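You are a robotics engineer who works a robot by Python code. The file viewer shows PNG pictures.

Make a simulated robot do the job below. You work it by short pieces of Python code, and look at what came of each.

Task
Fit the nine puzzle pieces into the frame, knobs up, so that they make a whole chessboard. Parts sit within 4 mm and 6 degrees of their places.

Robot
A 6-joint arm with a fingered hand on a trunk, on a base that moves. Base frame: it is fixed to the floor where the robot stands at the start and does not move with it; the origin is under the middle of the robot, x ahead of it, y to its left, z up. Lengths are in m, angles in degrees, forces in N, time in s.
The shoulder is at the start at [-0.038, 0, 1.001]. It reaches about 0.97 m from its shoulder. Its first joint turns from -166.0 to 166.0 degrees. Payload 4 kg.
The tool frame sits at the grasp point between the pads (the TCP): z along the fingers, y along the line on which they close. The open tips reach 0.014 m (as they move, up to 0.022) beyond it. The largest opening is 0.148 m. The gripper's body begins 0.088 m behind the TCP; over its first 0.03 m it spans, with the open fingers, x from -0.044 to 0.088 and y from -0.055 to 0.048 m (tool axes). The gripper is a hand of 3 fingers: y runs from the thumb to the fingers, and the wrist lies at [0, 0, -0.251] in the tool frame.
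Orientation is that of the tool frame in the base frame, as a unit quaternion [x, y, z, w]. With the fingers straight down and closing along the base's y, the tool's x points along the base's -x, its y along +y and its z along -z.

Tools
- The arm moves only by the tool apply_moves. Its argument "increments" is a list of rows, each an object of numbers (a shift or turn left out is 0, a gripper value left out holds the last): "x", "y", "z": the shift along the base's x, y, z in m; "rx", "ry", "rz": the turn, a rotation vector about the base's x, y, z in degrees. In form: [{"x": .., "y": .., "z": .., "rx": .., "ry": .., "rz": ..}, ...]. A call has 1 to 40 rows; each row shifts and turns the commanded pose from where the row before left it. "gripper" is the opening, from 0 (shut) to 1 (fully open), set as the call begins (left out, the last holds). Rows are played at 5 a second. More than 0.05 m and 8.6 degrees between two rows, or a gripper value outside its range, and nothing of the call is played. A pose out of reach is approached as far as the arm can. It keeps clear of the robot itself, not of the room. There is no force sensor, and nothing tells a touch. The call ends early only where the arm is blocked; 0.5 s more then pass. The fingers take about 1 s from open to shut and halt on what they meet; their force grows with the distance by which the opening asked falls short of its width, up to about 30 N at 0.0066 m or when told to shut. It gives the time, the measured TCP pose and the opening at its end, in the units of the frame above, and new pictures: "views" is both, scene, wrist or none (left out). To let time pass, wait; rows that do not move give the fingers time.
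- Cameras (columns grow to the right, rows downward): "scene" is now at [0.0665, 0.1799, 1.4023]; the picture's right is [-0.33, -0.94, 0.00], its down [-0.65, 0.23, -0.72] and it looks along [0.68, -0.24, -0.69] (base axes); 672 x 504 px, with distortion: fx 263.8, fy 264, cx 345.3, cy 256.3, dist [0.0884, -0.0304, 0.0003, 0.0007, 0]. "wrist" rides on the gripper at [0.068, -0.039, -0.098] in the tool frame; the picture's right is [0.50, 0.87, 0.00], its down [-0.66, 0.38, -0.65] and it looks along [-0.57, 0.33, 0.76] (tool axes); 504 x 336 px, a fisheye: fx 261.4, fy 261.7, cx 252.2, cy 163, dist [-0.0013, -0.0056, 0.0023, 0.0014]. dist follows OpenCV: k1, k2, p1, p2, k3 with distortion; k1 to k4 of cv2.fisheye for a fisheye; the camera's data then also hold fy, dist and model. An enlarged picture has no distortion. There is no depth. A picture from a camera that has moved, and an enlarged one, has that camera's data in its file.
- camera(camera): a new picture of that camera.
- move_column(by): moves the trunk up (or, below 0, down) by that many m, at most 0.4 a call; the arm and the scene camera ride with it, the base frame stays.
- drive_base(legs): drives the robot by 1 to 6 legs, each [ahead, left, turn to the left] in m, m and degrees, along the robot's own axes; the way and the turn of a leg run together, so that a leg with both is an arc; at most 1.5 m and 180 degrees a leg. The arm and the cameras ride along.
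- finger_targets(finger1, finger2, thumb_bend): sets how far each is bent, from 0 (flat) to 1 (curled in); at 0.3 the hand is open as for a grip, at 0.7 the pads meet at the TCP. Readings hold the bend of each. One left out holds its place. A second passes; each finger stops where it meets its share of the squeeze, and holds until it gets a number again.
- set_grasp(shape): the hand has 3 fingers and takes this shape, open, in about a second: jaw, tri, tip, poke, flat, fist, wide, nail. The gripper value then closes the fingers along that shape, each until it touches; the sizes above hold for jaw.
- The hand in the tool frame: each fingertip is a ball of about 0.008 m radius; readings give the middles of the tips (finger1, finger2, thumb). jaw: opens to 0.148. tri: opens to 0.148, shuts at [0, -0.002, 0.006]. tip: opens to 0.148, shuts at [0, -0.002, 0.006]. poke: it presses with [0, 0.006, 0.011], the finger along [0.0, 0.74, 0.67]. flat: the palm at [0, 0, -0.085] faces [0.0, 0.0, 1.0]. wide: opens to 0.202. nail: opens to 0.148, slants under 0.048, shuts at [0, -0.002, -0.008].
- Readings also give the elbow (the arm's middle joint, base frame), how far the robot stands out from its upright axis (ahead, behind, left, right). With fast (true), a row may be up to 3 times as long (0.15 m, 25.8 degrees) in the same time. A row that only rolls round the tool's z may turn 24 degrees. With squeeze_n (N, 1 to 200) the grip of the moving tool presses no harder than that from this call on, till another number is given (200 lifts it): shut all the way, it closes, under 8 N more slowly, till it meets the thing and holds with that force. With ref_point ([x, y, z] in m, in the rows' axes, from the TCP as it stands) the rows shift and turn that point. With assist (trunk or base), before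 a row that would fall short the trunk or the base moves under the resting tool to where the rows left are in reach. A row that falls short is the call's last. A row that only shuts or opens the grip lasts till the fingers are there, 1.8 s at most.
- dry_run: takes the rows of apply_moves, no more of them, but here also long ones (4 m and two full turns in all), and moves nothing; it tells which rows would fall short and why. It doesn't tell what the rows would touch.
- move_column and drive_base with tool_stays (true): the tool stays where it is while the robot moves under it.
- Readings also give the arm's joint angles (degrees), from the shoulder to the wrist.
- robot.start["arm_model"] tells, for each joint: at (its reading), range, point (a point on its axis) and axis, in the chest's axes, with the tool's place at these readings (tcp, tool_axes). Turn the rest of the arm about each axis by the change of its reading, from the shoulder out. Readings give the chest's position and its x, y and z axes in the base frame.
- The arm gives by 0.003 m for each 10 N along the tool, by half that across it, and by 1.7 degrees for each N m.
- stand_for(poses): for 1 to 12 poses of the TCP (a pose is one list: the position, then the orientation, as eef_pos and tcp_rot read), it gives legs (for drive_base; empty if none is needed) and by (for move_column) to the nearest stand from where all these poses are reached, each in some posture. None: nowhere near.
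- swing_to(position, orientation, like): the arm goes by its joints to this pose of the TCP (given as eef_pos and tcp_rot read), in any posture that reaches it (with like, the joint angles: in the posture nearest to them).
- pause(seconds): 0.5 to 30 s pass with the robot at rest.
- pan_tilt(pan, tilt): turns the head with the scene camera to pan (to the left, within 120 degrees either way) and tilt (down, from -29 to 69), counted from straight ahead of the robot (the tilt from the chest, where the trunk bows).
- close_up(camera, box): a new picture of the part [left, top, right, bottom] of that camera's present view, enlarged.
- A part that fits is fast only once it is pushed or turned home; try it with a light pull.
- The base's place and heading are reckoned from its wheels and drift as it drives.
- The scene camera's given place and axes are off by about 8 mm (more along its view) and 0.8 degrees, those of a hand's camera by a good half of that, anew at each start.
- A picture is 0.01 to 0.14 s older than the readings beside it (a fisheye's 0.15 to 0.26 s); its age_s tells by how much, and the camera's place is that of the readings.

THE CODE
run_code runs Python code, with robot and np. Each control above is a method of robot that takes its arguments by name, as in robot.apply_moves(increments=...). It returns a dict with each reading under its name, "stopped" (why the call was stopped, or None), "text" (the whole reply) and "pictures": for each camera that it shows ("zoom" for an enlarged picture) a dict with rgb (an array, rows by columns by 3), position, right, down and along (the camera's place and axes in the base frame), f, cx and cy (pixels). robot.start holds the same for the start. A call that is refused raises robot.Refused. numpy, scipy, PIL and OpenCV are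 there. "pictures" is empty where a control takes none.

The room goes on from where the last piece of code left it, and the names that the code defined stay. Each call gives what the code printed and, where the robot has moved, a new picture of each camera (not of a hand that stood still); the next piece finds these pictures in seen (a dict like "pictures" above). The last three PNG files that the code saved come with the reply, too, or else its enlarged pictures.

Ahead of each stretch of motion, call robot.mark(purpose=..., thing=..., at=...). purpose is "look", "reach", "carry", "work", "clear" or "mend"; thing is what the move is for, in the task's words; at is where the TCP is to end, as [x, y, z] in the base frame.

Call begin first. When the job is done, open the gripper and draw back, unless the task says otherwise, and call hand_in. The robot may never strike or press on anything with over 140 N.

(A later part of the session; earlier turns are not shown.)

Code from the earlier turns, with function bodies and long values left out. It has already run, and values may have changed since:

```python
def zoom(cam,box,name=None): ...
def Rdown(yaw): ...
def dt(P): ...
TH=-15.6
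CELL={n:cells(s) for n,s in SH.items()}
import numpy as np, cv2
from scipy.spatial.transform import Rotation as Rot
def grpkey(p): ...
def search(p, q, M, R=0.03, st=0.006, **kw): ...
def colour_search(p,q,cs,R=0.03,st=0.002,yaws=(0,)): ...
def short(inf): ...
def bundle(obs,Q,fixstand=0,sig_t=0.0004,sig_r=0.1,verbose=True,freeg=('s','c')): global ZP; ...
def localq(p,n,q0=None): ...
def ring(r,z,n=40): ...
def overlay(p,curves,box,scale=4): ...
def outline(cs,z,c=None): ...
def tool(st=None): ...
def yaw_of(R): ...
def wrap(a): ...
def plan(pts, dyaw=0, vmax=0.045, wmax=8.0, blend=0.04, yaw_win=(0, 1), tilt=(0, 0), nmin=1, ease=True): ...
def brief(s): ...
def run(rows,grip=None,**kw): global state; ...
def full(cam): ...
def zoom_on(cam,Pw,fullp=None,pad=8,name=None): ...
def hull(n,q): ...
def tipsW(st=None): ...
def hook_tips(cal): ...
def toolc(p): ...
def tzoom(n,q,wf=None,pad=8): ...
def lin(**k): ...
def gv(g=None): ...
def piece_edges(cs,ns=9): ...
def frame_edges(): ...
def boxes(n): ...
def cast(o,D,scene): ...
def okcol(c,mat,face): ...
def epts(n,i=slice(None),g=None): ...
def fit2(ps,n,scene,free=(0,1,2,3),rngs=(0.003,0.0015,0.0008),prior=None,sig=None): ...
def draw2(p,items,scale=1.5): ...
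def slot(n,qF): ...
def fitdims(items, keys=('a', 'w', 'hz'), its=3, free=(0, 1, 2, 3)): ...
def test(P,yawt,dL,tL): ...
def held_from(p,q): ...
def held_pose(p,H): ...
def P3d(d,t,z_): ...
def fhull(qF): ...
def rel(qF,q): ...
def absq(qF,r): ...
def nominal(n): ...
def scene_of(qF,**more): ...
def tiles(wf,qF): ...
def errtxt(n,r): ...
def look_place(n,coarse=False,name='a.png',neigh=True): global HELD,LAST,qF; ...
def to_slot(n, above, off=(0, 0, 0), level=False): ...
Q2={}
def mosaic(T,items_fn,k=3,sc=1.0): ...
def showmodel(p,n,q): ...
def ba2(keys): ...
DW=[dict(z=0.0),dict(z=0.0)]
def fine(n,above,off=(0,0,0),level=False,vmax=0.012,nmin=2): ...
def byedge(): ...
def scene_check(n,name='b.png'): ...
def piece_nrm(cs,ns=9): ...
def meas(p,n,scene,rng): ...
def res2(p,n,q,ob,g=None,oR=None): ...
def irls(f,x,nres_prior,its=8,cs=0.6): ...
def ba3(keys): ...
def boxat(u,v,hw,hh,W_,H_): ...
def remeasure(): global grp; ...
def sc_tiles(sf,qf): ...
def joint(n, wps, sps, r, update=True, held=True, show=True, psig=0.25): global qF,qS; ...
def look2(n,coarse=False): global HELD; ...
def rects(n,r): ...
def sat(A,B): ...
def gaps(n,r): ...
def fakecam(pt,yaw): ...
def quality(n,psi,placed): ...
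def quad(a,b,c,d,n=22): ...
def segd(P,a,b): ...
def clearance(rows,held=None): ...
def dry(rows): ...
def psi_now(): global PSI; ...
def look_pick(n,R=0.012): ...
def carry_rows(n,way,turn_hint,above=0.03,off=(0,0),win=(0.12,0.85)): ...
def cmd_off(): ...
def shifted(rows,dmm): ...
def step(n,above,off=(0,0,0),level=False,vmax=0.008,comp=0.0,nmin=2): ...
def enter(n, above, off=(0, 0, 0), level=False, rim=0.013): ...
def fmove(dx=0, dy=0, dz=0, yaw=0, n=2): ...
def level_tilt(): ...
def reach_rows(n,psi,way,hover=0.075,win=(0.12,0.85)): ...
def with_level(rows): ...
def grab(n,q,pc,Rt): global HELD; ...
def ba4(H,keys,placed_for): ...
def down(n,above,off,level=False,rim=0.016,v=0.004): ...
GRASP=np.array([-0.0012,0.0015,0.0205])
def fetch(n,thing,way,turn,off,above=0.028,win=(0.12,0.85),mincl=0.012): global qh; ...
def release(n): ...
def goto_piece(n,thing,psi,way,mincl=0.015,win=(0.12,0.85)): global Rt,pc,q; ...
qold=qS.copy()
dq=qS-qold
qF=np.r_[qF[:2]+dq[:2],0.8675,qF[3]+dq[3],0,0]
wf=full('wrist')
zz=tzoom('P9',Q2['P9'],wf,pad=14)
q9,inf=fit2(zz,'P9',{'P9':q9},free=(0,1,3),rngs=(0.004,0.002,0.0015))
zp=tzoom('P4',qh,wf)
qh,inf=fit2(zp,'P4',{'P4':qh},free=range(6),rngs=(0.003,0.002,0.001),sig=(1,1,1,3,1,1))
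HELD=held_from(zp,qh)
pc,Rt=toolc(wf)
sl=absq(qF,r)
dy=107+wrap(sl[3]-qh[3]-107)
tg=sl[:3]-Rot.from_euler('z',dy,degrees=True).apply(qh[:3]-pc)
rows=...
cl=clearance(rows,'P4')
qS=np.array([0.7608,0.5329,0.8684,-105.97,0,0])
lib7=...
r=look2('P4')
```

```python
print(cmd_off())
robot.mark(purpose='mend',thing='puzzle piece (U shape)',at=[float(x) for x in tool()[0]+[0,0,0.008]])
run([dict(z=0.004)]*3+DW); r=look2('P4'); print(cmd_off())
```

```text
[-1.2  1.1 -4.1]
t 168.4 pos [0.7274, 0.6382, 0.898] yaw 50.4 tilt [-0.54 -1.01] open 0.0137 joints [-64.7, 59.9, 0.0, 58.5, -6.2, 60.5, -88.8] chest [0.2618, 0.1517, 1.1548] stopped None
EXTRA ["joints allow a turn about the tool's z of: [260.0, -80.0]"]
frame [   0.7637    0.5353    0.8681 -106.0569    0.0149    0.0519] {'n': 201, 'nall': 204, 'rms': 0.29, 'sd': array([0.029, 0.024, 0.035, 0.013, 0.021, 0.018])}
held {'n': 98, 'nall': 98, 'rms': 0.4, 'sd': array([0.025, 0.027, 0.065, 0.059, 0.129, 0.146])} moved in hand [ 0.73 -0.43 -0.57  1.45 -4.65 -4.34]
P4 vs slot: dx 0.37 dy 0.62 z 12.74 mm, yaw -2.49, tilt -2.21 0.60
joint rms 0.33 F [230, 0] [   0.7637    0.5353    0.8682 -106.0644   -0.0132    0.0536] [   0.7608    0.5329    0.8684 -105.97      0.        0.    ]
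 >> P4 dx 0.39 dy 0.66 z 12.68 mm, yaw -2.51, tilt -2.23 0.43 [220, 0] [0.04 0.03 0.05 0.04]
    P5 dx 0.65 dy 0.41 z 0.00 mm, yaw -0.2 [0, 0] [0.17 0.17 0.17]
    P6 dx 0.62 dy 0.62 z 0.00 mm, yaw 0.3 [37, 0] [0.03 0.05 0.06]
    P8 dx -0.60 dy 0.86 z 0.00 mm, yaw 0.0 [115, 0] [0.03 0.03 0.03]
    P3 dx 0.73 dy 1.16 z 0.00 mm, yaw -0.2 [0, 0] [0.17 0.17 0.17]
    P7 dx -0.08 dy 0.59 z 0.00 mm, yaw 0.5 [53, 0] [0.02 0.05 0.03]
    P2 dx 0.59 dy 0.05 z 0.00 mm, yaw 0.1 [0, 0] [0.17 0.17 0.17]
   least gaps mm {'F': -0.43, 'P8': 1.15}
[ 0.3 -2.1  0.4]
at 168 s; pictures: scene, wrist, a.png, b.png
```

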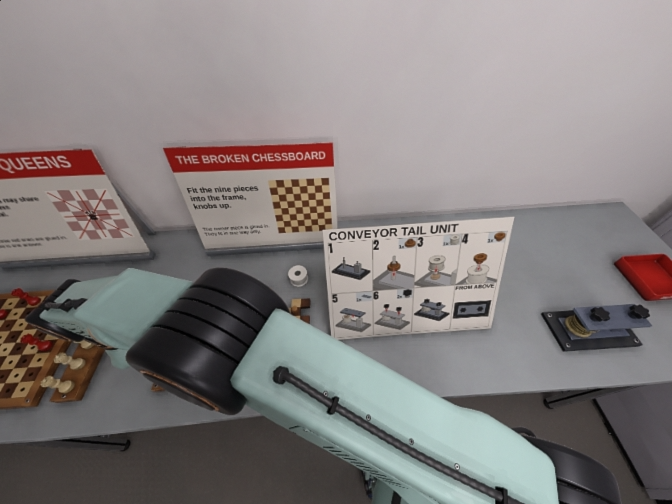

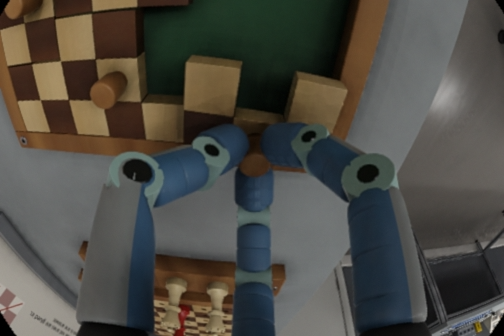

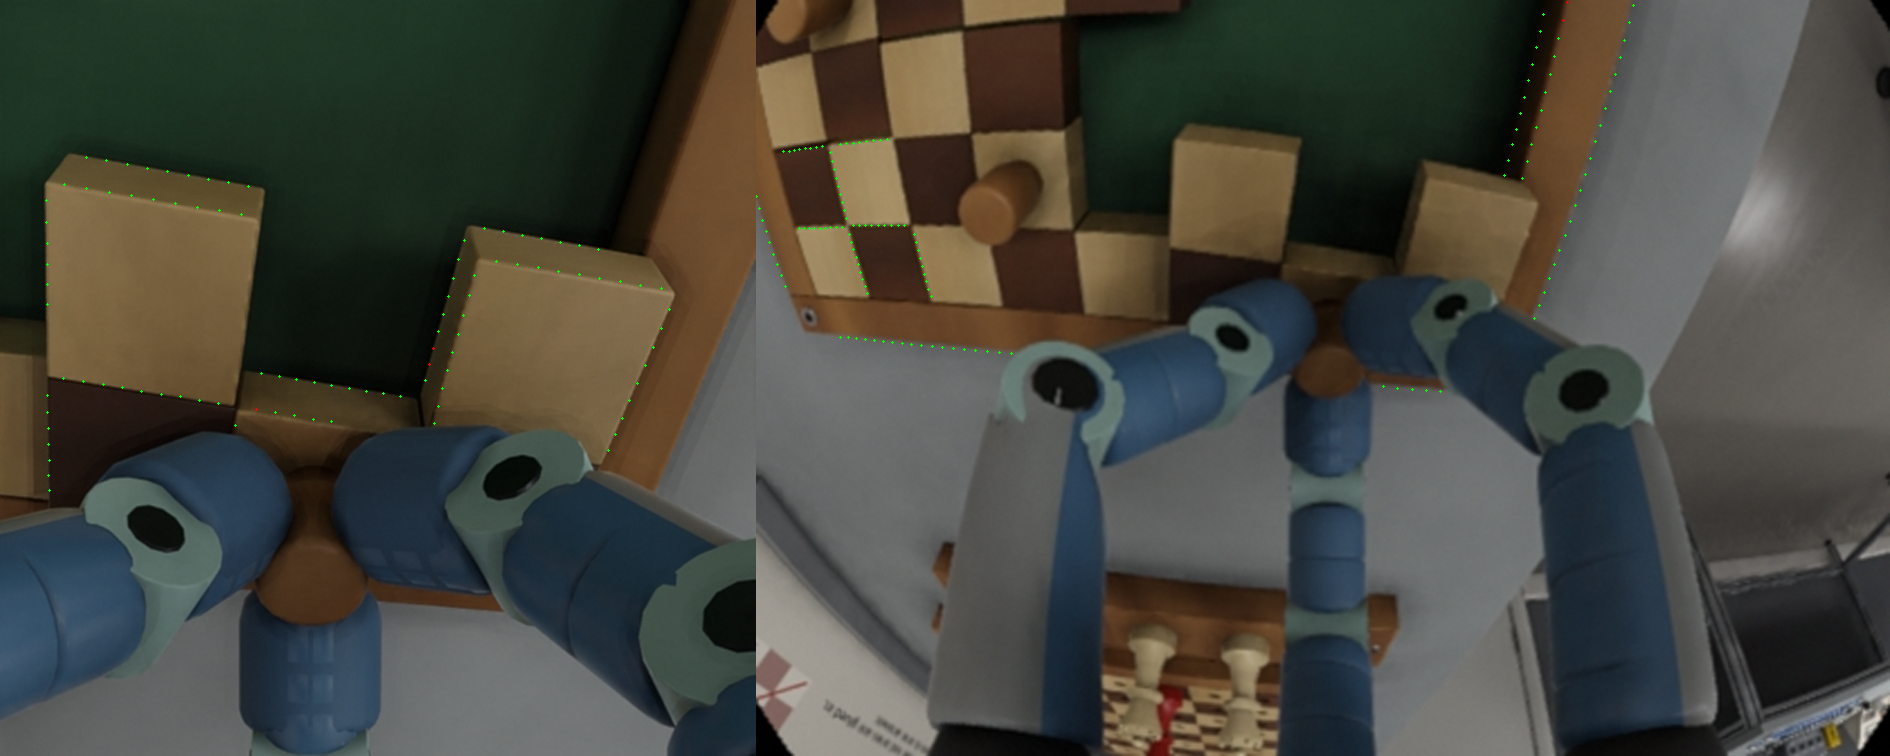

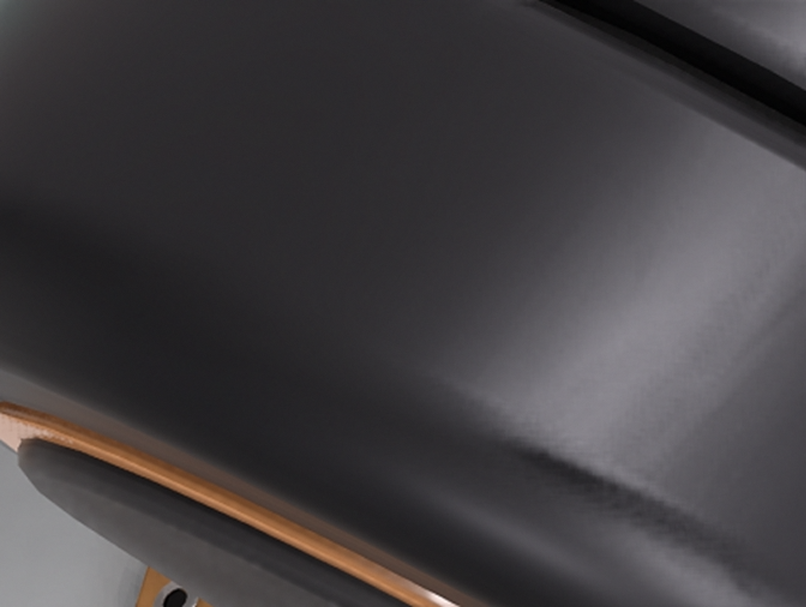

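```python
r=step('P4',0.0142,off=(0.0015,0.0006,0.1),level=True,vmax=0.005,nmin=3); byedge()
c1=zoom('wrist',[290,20,390,120],'b.png')
```

```text
shift mm [-0.89 -0.7   1.59] turn 2.61 [-1.03 -2.02]
t 169.5 pos [0.7275, 0.6372, 0.8989] yaw 53.1 tilt [ 1.69 -1.84] open 0.0136 joints [-65.5, 58.9, 0.0, 60.4, -8.9, 59.0, -89.2] chest [0.2618, 0.1517, 1.1549] stopped None
EXTRA ["joints allow a turn about the tool's z of: [260.0, -80.0]"]
frame [   0.765     0.5363    0.8676 -106.1178   -0.0918   -0.0803] {'n': 215, 'nall': 219, 'rms': 0.31, 'sd': array([0.03 , 0.025, 0.036, 0.014, 0.021, 0.018])}
held {'n': 100, 'nall': 100, 'rms': 0.41, 'sd': array([0.025, 0.027, 0.067, 0.059, 0.132, 0.148])} moved in hand [ 0.02  0.    0.02 -0.11 -0.05 -0.14]
P4 vs slot: dx 1.81 dy 0.69 z 13.98 mm, yaw 0.09, tilt 0.04 0.29
joint rms 0.31 F [243, 0] [   0.765     0.5363    0.8676 -106.1274   -0.1133   -0.0808] [   0.7608    0.5329    0.8684 -105.97      0.        0.    ]
 >> P4 dx 1.83 dy 0.73 z 13.93 mm, yaw 0.08, tilt -0.01 0.12 [223, 0] [0.04 0.03 0.05 0.04]
    P5 dx 0.65 dy 0.41 z 0.00 mm, yaw -0.2 [0, 0] [0.17 0.17 0.17]
    P6 dx 0.66 dy 0.64 z 0.00 mm, yaw 0.3 [37, 0] [0.03 0.05 0.06]
    P8 dx -0.57 dy 0.87 z 0.00 mm, yaw 0.0 [105, 0] [0.03 0.03 0.03]
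    P3 dx 0.73 dy 1.16 z 0.00 mm, yaw -0.2 [0, 0] [0.17 0.17 0.17]
    P7 dx -0.04 dy 0.63 z 0.00 mm, yaw 0.5 [44, 0] [0.03 0.05 0.03]
    P2 dx 0.59 dy 0.05 z 0.00 mm, yaw 0.1 [0, 0] [0.17 0.17 0.17]
   least gaps mm {'F': 1.74, 'P8': 1.13}
   cmd-meas before [ 0.3 -2.1  0.4] after [-0.7 -1.7  1.2] target [1.5 0.6 0.1] 14.200000000000001
{('F', 'ot'): (19, -0.03), ('L', 'ot'): (41, 0.03), ('N', 'ib'): (19, 0.06), ('N', 'it'): (21, 0.34), ('N', 'ot'): (32, -0.06)}
at 170 s; pictures: scene, wrist, a.png, b.png
```

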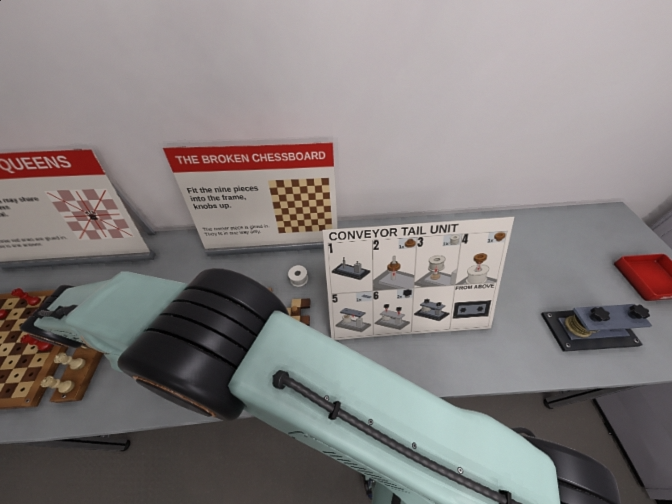

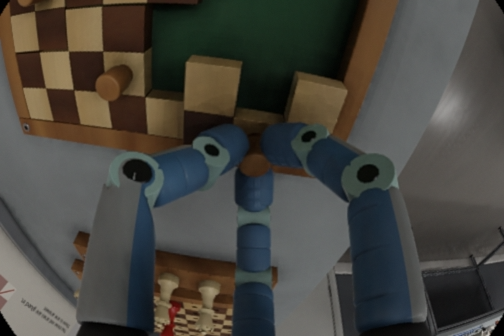

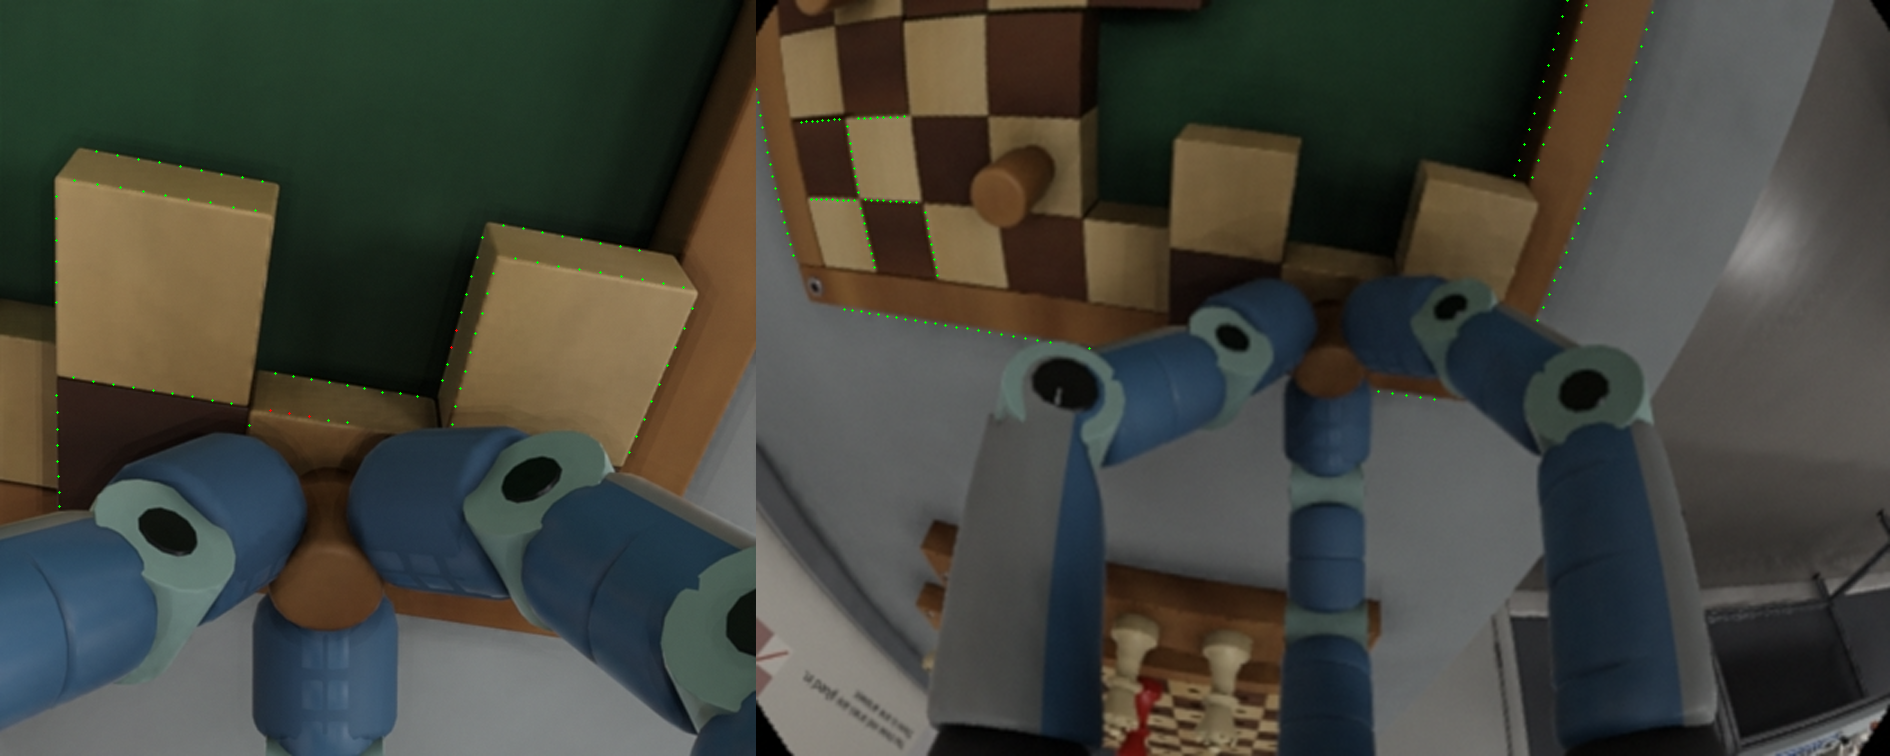

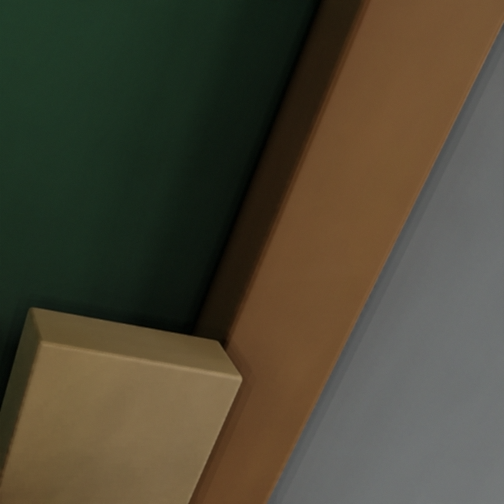

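```python
robot.mark(purpose='carry',thing='puzzle piece (U shape)',at=[float(x) for x in tool()[0]-[0,0,0.0135]])
run([dict(z=-0.002)]*3+DW); r=look2('P4')
```

```text
t 170.6 pos [0.728, 0.6361, 0.8944] yaw 53.1 tilt [ 1.69 -1.84] open 0.0136 joints [-65.5, 59.4, 0.0, 60.4, -8.9, 58.5, -89.1] chest [0.2618, 0.1517, 1.1549] stopped None
EXTRA ["joints allow a turn about the tool's z of: [260.0, -80.0]"]
frame [   0.7645    0.5337    0.8672 -106.0402   -0.0254   -0.0436] {'n': 204, 'nall': 209, 'rms': 0.33, 'sd': array([0.032, 0.027, 0.038, 0.015, 0.023, 0.019])}
held {'n': 99, 'nall': 100, 'rms': 0.36, 'sd': array([0.022, 0.023, 0.057, 0.05 , 0.114, 0.126])} moved in hand [ 0.05 -0.01 -0.01 -0.35  0.    0.11]
P4 vs slot: dx 1.47 dy 0.52 z 8.59 mm, yaw -0.31, tilt -0.03 -0.07
joint rms 0.32 F [227, 0] [   0.7644    0.5337    0.8672 -106.0491   -0.04     -0.0452] [   0.7608    0.5329    0.8684 -105.97      0.        0.    ]
 >> P4 dx 1.48 dy 0.55 z 8.54 mm, yaw -0.32, tilt -0.08 -0.22 [224, 0] [0.04 0.03 0.05 0.04]
    P5 dx 0.65 dy 0.41 z 0.00 mm, yaw -0.2 [0, 0] [0.17 0.17 0.17]
    P6 dx 0.64 dy 0.65 z 0.00 mm, yaw 0.3 [36, 0] [0.03 0.05 0.06]
    P8 dx -0.58 dy 0.88 z 0.00 mm, yaw 0.0 [112, 0] [0.03 0.03 0.03]
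    P3 dx 0.73 dy 1.16 z 0.00 mm, yaw -0.2 [0, 0] [0.17 0.17 0.17]
    P7 dx -0.04 dy 0.60 z 0.00 mm, yaw 0.5 [45, 0] [0.03 0.05 0.03]
    P2 dx 0.59 dy 0.05 z 0.00 mm, yaw 0.1 [0, 0] [0.17 0.17 0.17]
   least gaps mm {'F': 1.35, 'P8': 1.26}
at 171 s; pictures: scene, wrist, a.png, b.png
```

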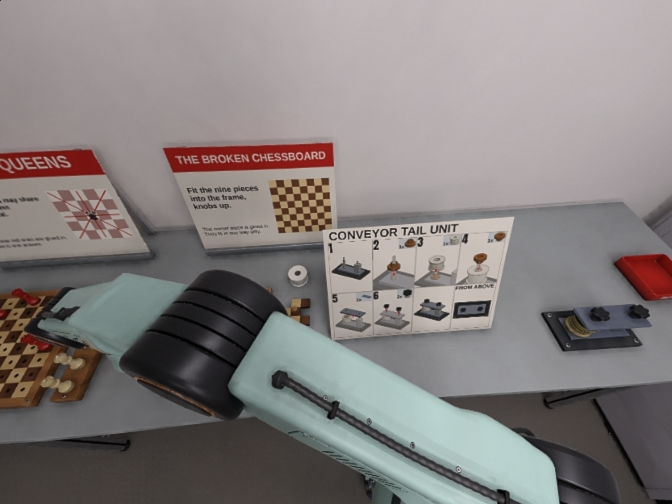

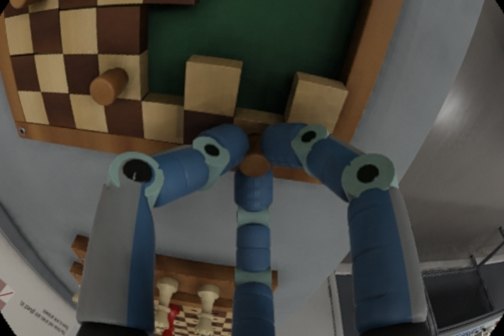

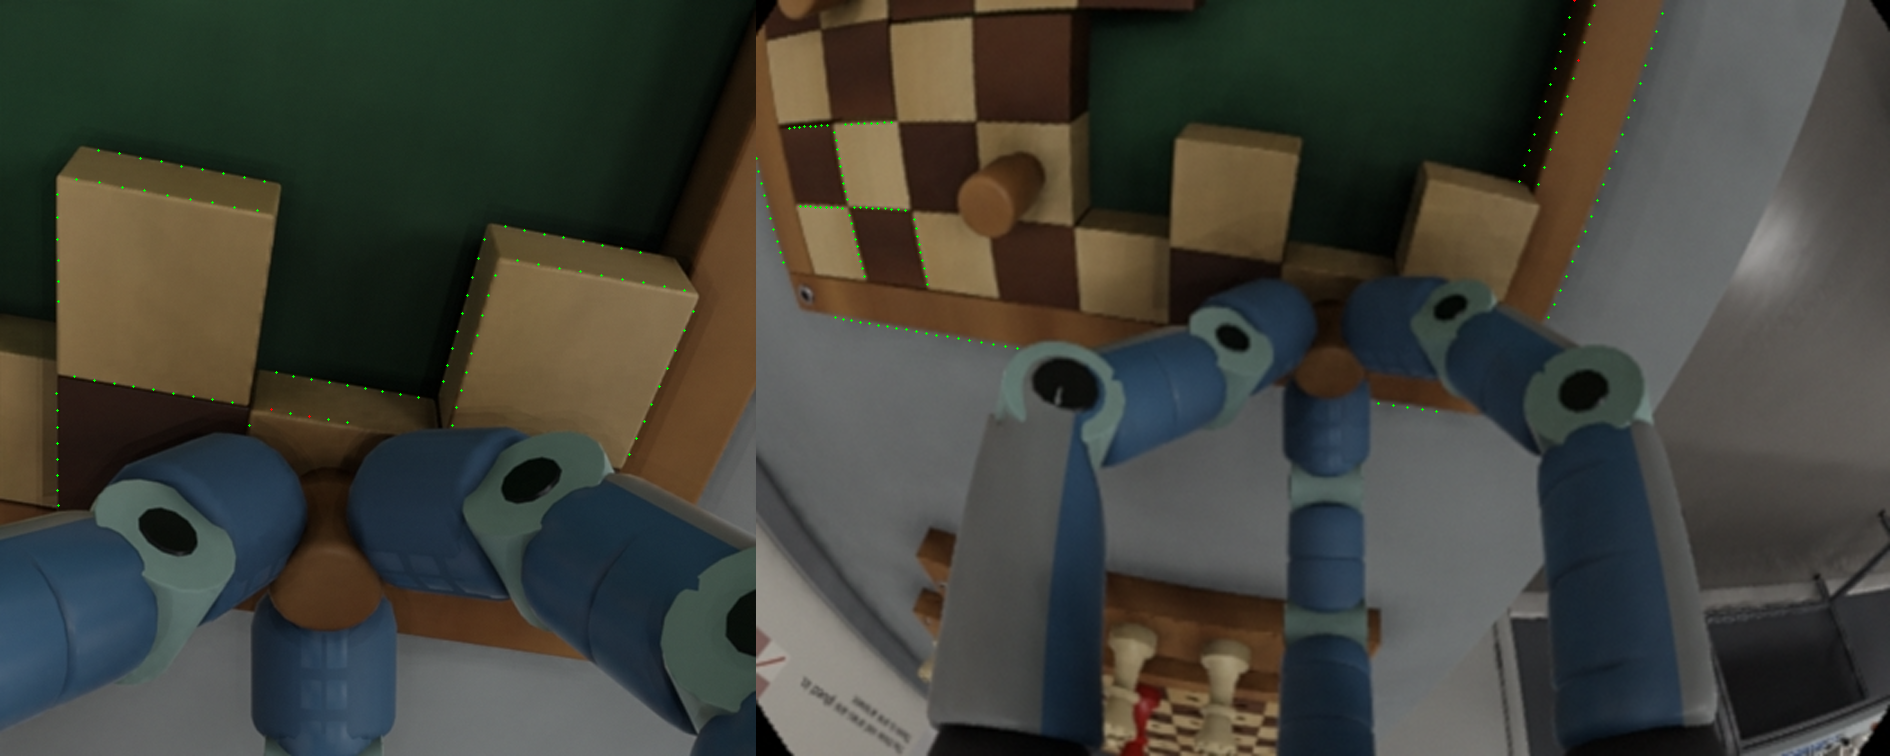

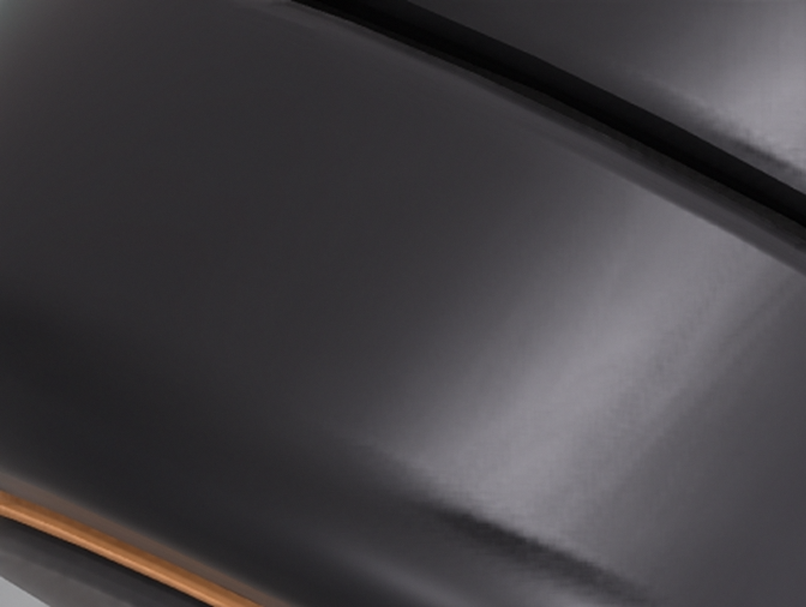

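```python
run(fmove(0,0,-7.8,0.3,3)+fmove(-2.4,-0.1,-0.1,0,3)+DW); r=look2('P4')
```

```text
t 172.3 pos [0.7261, 0.6377, 0.8867] yaw 53.1 tilt [ 1.69 -1.84] open 0.0136 joints [-65.5, 60.3, 0.0, 60.0, -8.9, 58.0, -89.0] chest [0.2618, 0.1517, 1.1549] stopped None
EXTRA ["joints allow a turn about the tool's z of: [260.0, -80.0]"]
frame [   0.7641    0.5339    0.8679 -106.1524   -0.0348    0.043 ] {'n': 195, 'nall': 199, 'rms': 0.33, 'sd': array([0.032, 0.026, 0.038, 0.015, 0.022, 0.019])}
held {'n': 83, 'nall': 85, 'rms': 0.39, 'sd': array([0.025, 0.033, 0.083, 0.075, 0.129, 0.187])} moved in hand [-0.01  0.02  0.17  0.48  0.41 -0.61]
P4 vs slot: dx 0.06 dy -0.30 z 0.98 mm, yaw 0.16, tilt -0.46 0.40
joint rms 0.34 F [215, 0] [   0.7641    0.5339    0.868  -106.1559   -0.0562    0.0486] [   0.7608    0.5329    0.8684 -105.97      0.        0.    ]
 >> P4 dx 0.05 dy -0.28 z 0.81 mm, yaw 0.08, tilt -0.31 0.14 [190, 0] [0.04 0.03 0.06 0.05]
    P5 dx 0.65 dy 0.41 z 0.00 mm, yaw -0.2 [0, 0] [0.17 0.17 0.17]
    P6 dx 0.62 dy 0.63 z 0.00 mm, yaw 0.3 [31, 0] [0.03 0.05 0.07]
    P8 dx -0.61 dy 0.86 z 0.00 mm, yaw 0.0 [132, 0] [0.03 0.03 0.03]
    P3 dx 0.73 dy 1.16 z 0.00 mm, yaw -0.2 [0, 0] [0.17 0.17 0.17]
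    P7 dx -0.03 dy 0.56 z 0.00 mm, yaw 0.4 [37, 0] [0.03 0.05 0.06]
    P2 dx 0.59 dy 0.05 z 0.00 mm, yaw 0.1 [0, 0] [0.17 0.17 0.17]
   least gaps mm {'F': 0.67, 'P8': 2.18}
at 172 s; pictures: scene, wrist, a.png, b.png
```

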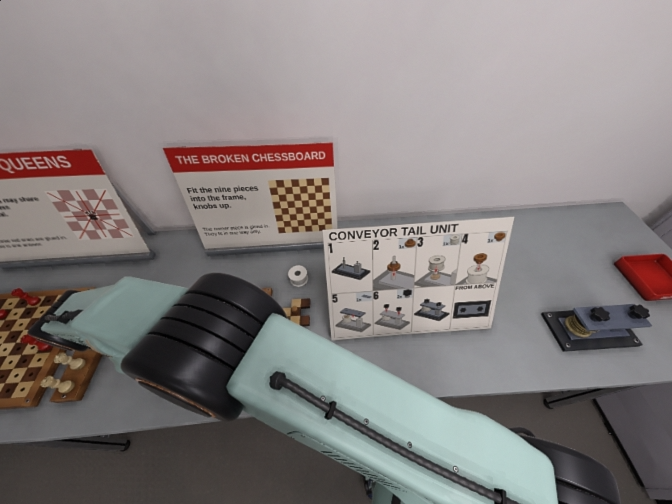

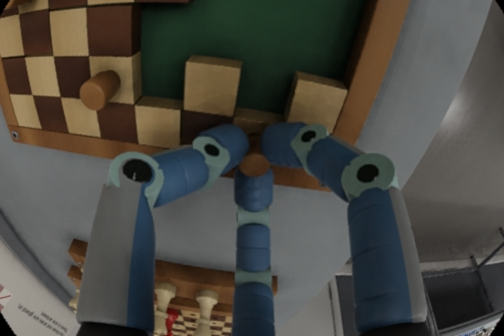

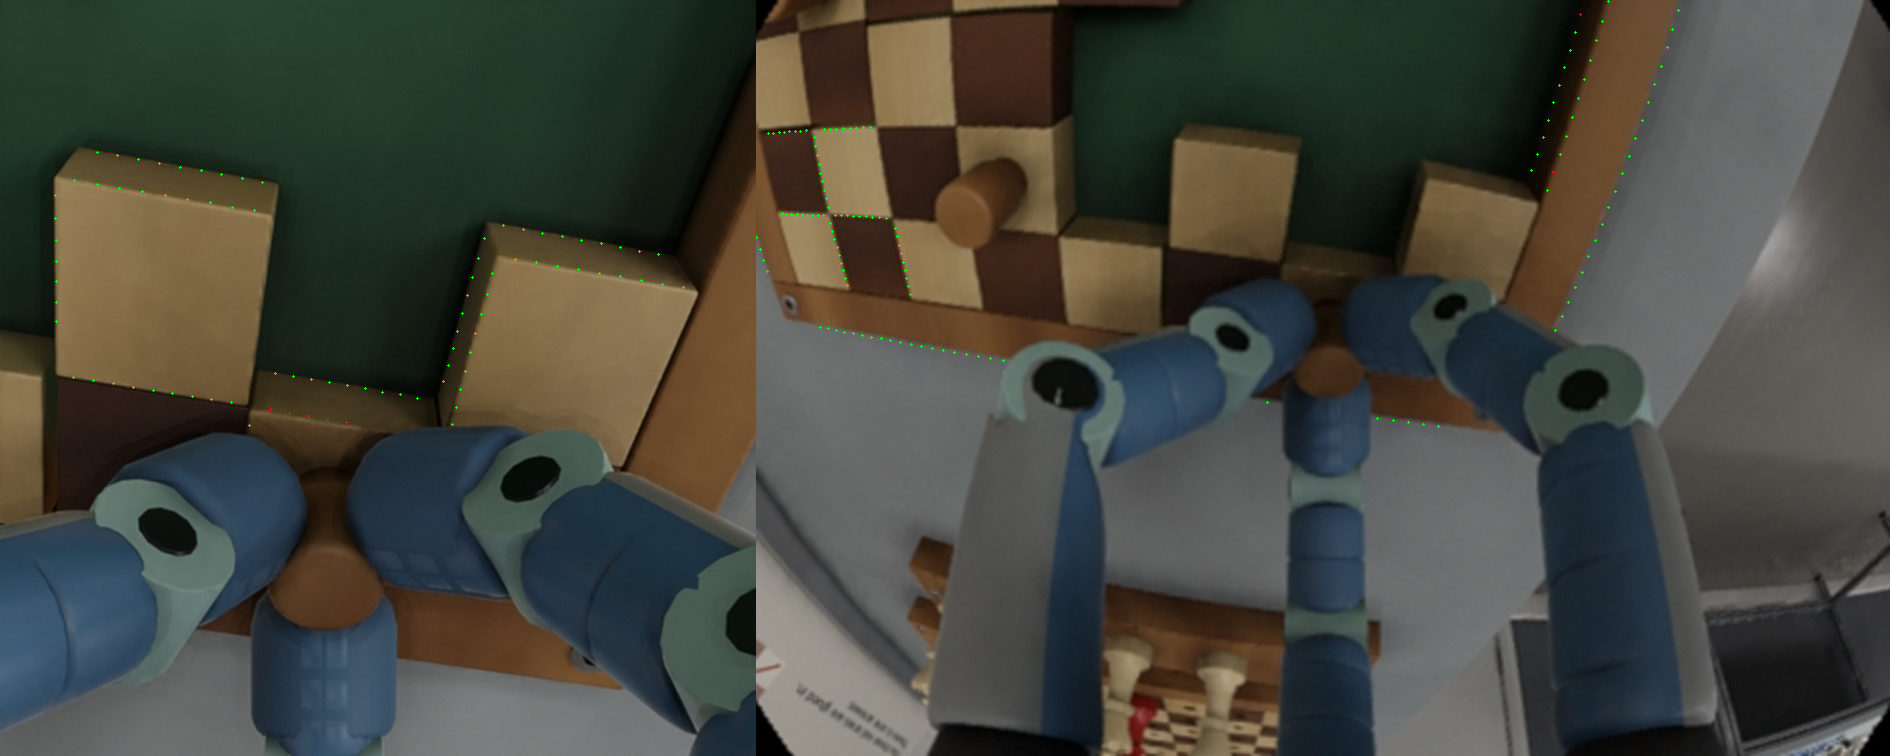

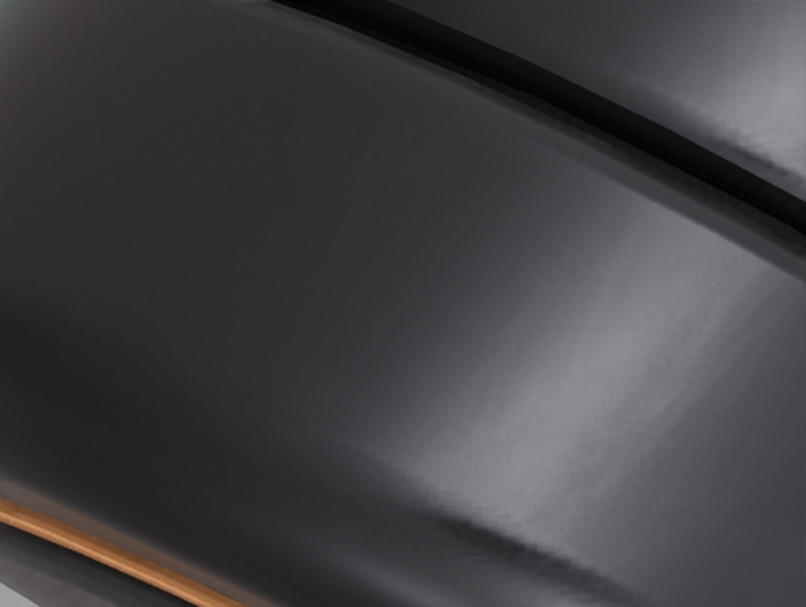

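```python
run(fmove(-1.0,0.4,-0.4,0,2)+DW); r=look2('P4')
assert r[2]<0.0015
release('P4')
p0,_=tool(); n='P1'; psi=-110; hv=Q2[n][:3].copy(); hv[2]=0.862+0.075; hv[:2]-=Rdown(psi+TH).apply(GRASP)[:2]; print(dt(hv),psi_now())
for psi in (-110,-60,-20,20):
    rows=with_level(plan([p0,p0+[0,0,0.085],hv+[0,0,0.035],hv],dyaw=psi-psi_now(),yaw_win=(0.15,0.9),blend=0.04,vmax=0.049,wmax=8.4)); print(psi,end=' '); clearance(rows+[dict(z=-0.028)]*2); print(dry(rows))
```

```text
t 173.2 pos [0.7277, 0.6382, 0.8859] yaw 53.1 tilt [ 1.64 -2.  ] open 0.0136 joints [-65.5, 60.6, 0.0, 59.4, -8.9, 58.4, -89.0] chest [0.2617, 0.1514, 1.1549] stopped None
EXTRA ["joints allow a turn about the tool's z of: [260.0, -80.0]"]
frame [   0.7644    0.5348    0.8674 -105.9781   -0.0281    0.0142] {'n': 195, 'nall': 199, 'rms': 0.36, 'sd': array([0.036, 0.029, 0.042, 0.016, 0.025, 0.021])}
held {'n': 85, 'nall': 85, 'rms': 0.4, 'sd': array([0.025, 0.032, 0.082, 0.075, 0.127, 0.185])} moved in hand [-0.31  0.01  0.14  0.06 -0.09  0.47]
P4 vs slot: dx -0.43 dy -0.06 z 1.03 mm, yaw 0.14, tilt -0.25 -0.40
joint rms 0.31 F [213, 0] [   0.7644    0.5348    0.8675 -105.9796   -0.0495    0.0201] [   0.7608    0.5329    0.8684 -105.97      0.        0.    ]
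 >> P4 dx -0.44 dy -0.04 z 0.89 mm, yaw 0.12, tilt -0.23 -0.61 [190, 0] [0.04 0.03 0.06 0.05]
    P5 dx 0.65 dy 0.41 z 0.00 mm, yaw -0.2 [0, 0] [0.17 0.17 0.17]
    P6 dx 0.63 dy 0.63 z 0.00 mm, yaw 0.3 [30, 0] [0.03 0.06 0.08]
    P8 dx -0.59 dy 0.87 z 0.00 mm, yaw 0.0 [128, 0] [0.03 0.03 0.03]
    P3 dx 0.73 dy 1.16 z 0.00 mm, yaw -0.2 [0, 0] [0.17 0.17 0.17]
    P7 dx 0.00 dy 0.54 z 0.00 mm, yaw 0.3 [35, 0] [0.03 0.06 0.06]
    P2 dx 0.59 dy 0.05 z 0.00 mm, yaw 0.1 [0, 0] [0.17 0.17 0.17]
   least gaps mm {'F': 0.64, 'P8': 1.94}
t 174.3 pos [0.7279, 0.6396, 0.8843] yaw 53.1 tilt [ 1.69 -1.84] open 0.0267 joints [-65.5, 60.8, 0.0, 59.1, -8.9, 58.4, -89.1] chest [0.2618, 0.1517, 1.1549] stopped None
EXTRA ["joints allow a turn about the tool's z of: [260.0, -80.0]"]
joint rms 0.41 F [203, 0] [   0.765     0.5341    0.8682 -105.9203    0.0364   -0.0365] [   0.7608    0.5329    0.8684 -105.97      0.        0.    ]
    P5 dx 0.65 dy 0.41 z 0.00 mm, yaw -0.2 [0, 0] [0.17 0.17 0.17]
    P6 dx 0.63 dy 0.62 z 0.00 mm, yaw 0.3 [29, 0] [0.03 0.05 0.08]
    P8 dx -0.63 dy 0.83 z 0.00 mm, yaw -0.0 [125, 0] [0.03 0.03 0.03]
    P3 dx 0.73 dy 1.16 z 0.00 mm, yaw -0.2 [0, 0] [0.17 0.17 0.17]
    P7 dx -0.07 dy 0.49 z 0.00 mm, yaw 0.3 [27, 0] [0.05 0.06 0.08]
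    P2 dx 0.59 dy 0.05 z 0.00 mm, yaw 0.1 [0, 0] [0.17 0.17 0.17]
    P4 dx -0.69 dy 0.20 z 0.00 mm, yaw -0.0 [106, 0] [0.03 0.03 0.03]
   gaps {'F': 0.28, 'P8': 1.62}
[0.242 0.528] 68.74001694121306
-110 rows 33 clear {'card': (0.026, 'hand'), 'spool': (0.033, 'hand')} reach 0.662 yaw_rel -150..5
True
-60 rows 25 clear {'card': (0.026, 'hand'), 'spool': (0.033, 'hand')} reach 0.662 yaw_rel -100..5
True
-20 rows 19 clear {'card': (0.026, 'hand'), 'spool': (0.033, 'hand')} reach 0.662 yaw_rel -59..5
True
20 rows 13 clear {'card': (0.018, 'cam'), 'spool': (0.033, 'hand')} reach 0.662 yaw_rel -20..5
True
at 174 s; pictures: scene, wrist, a.png, b.png
```

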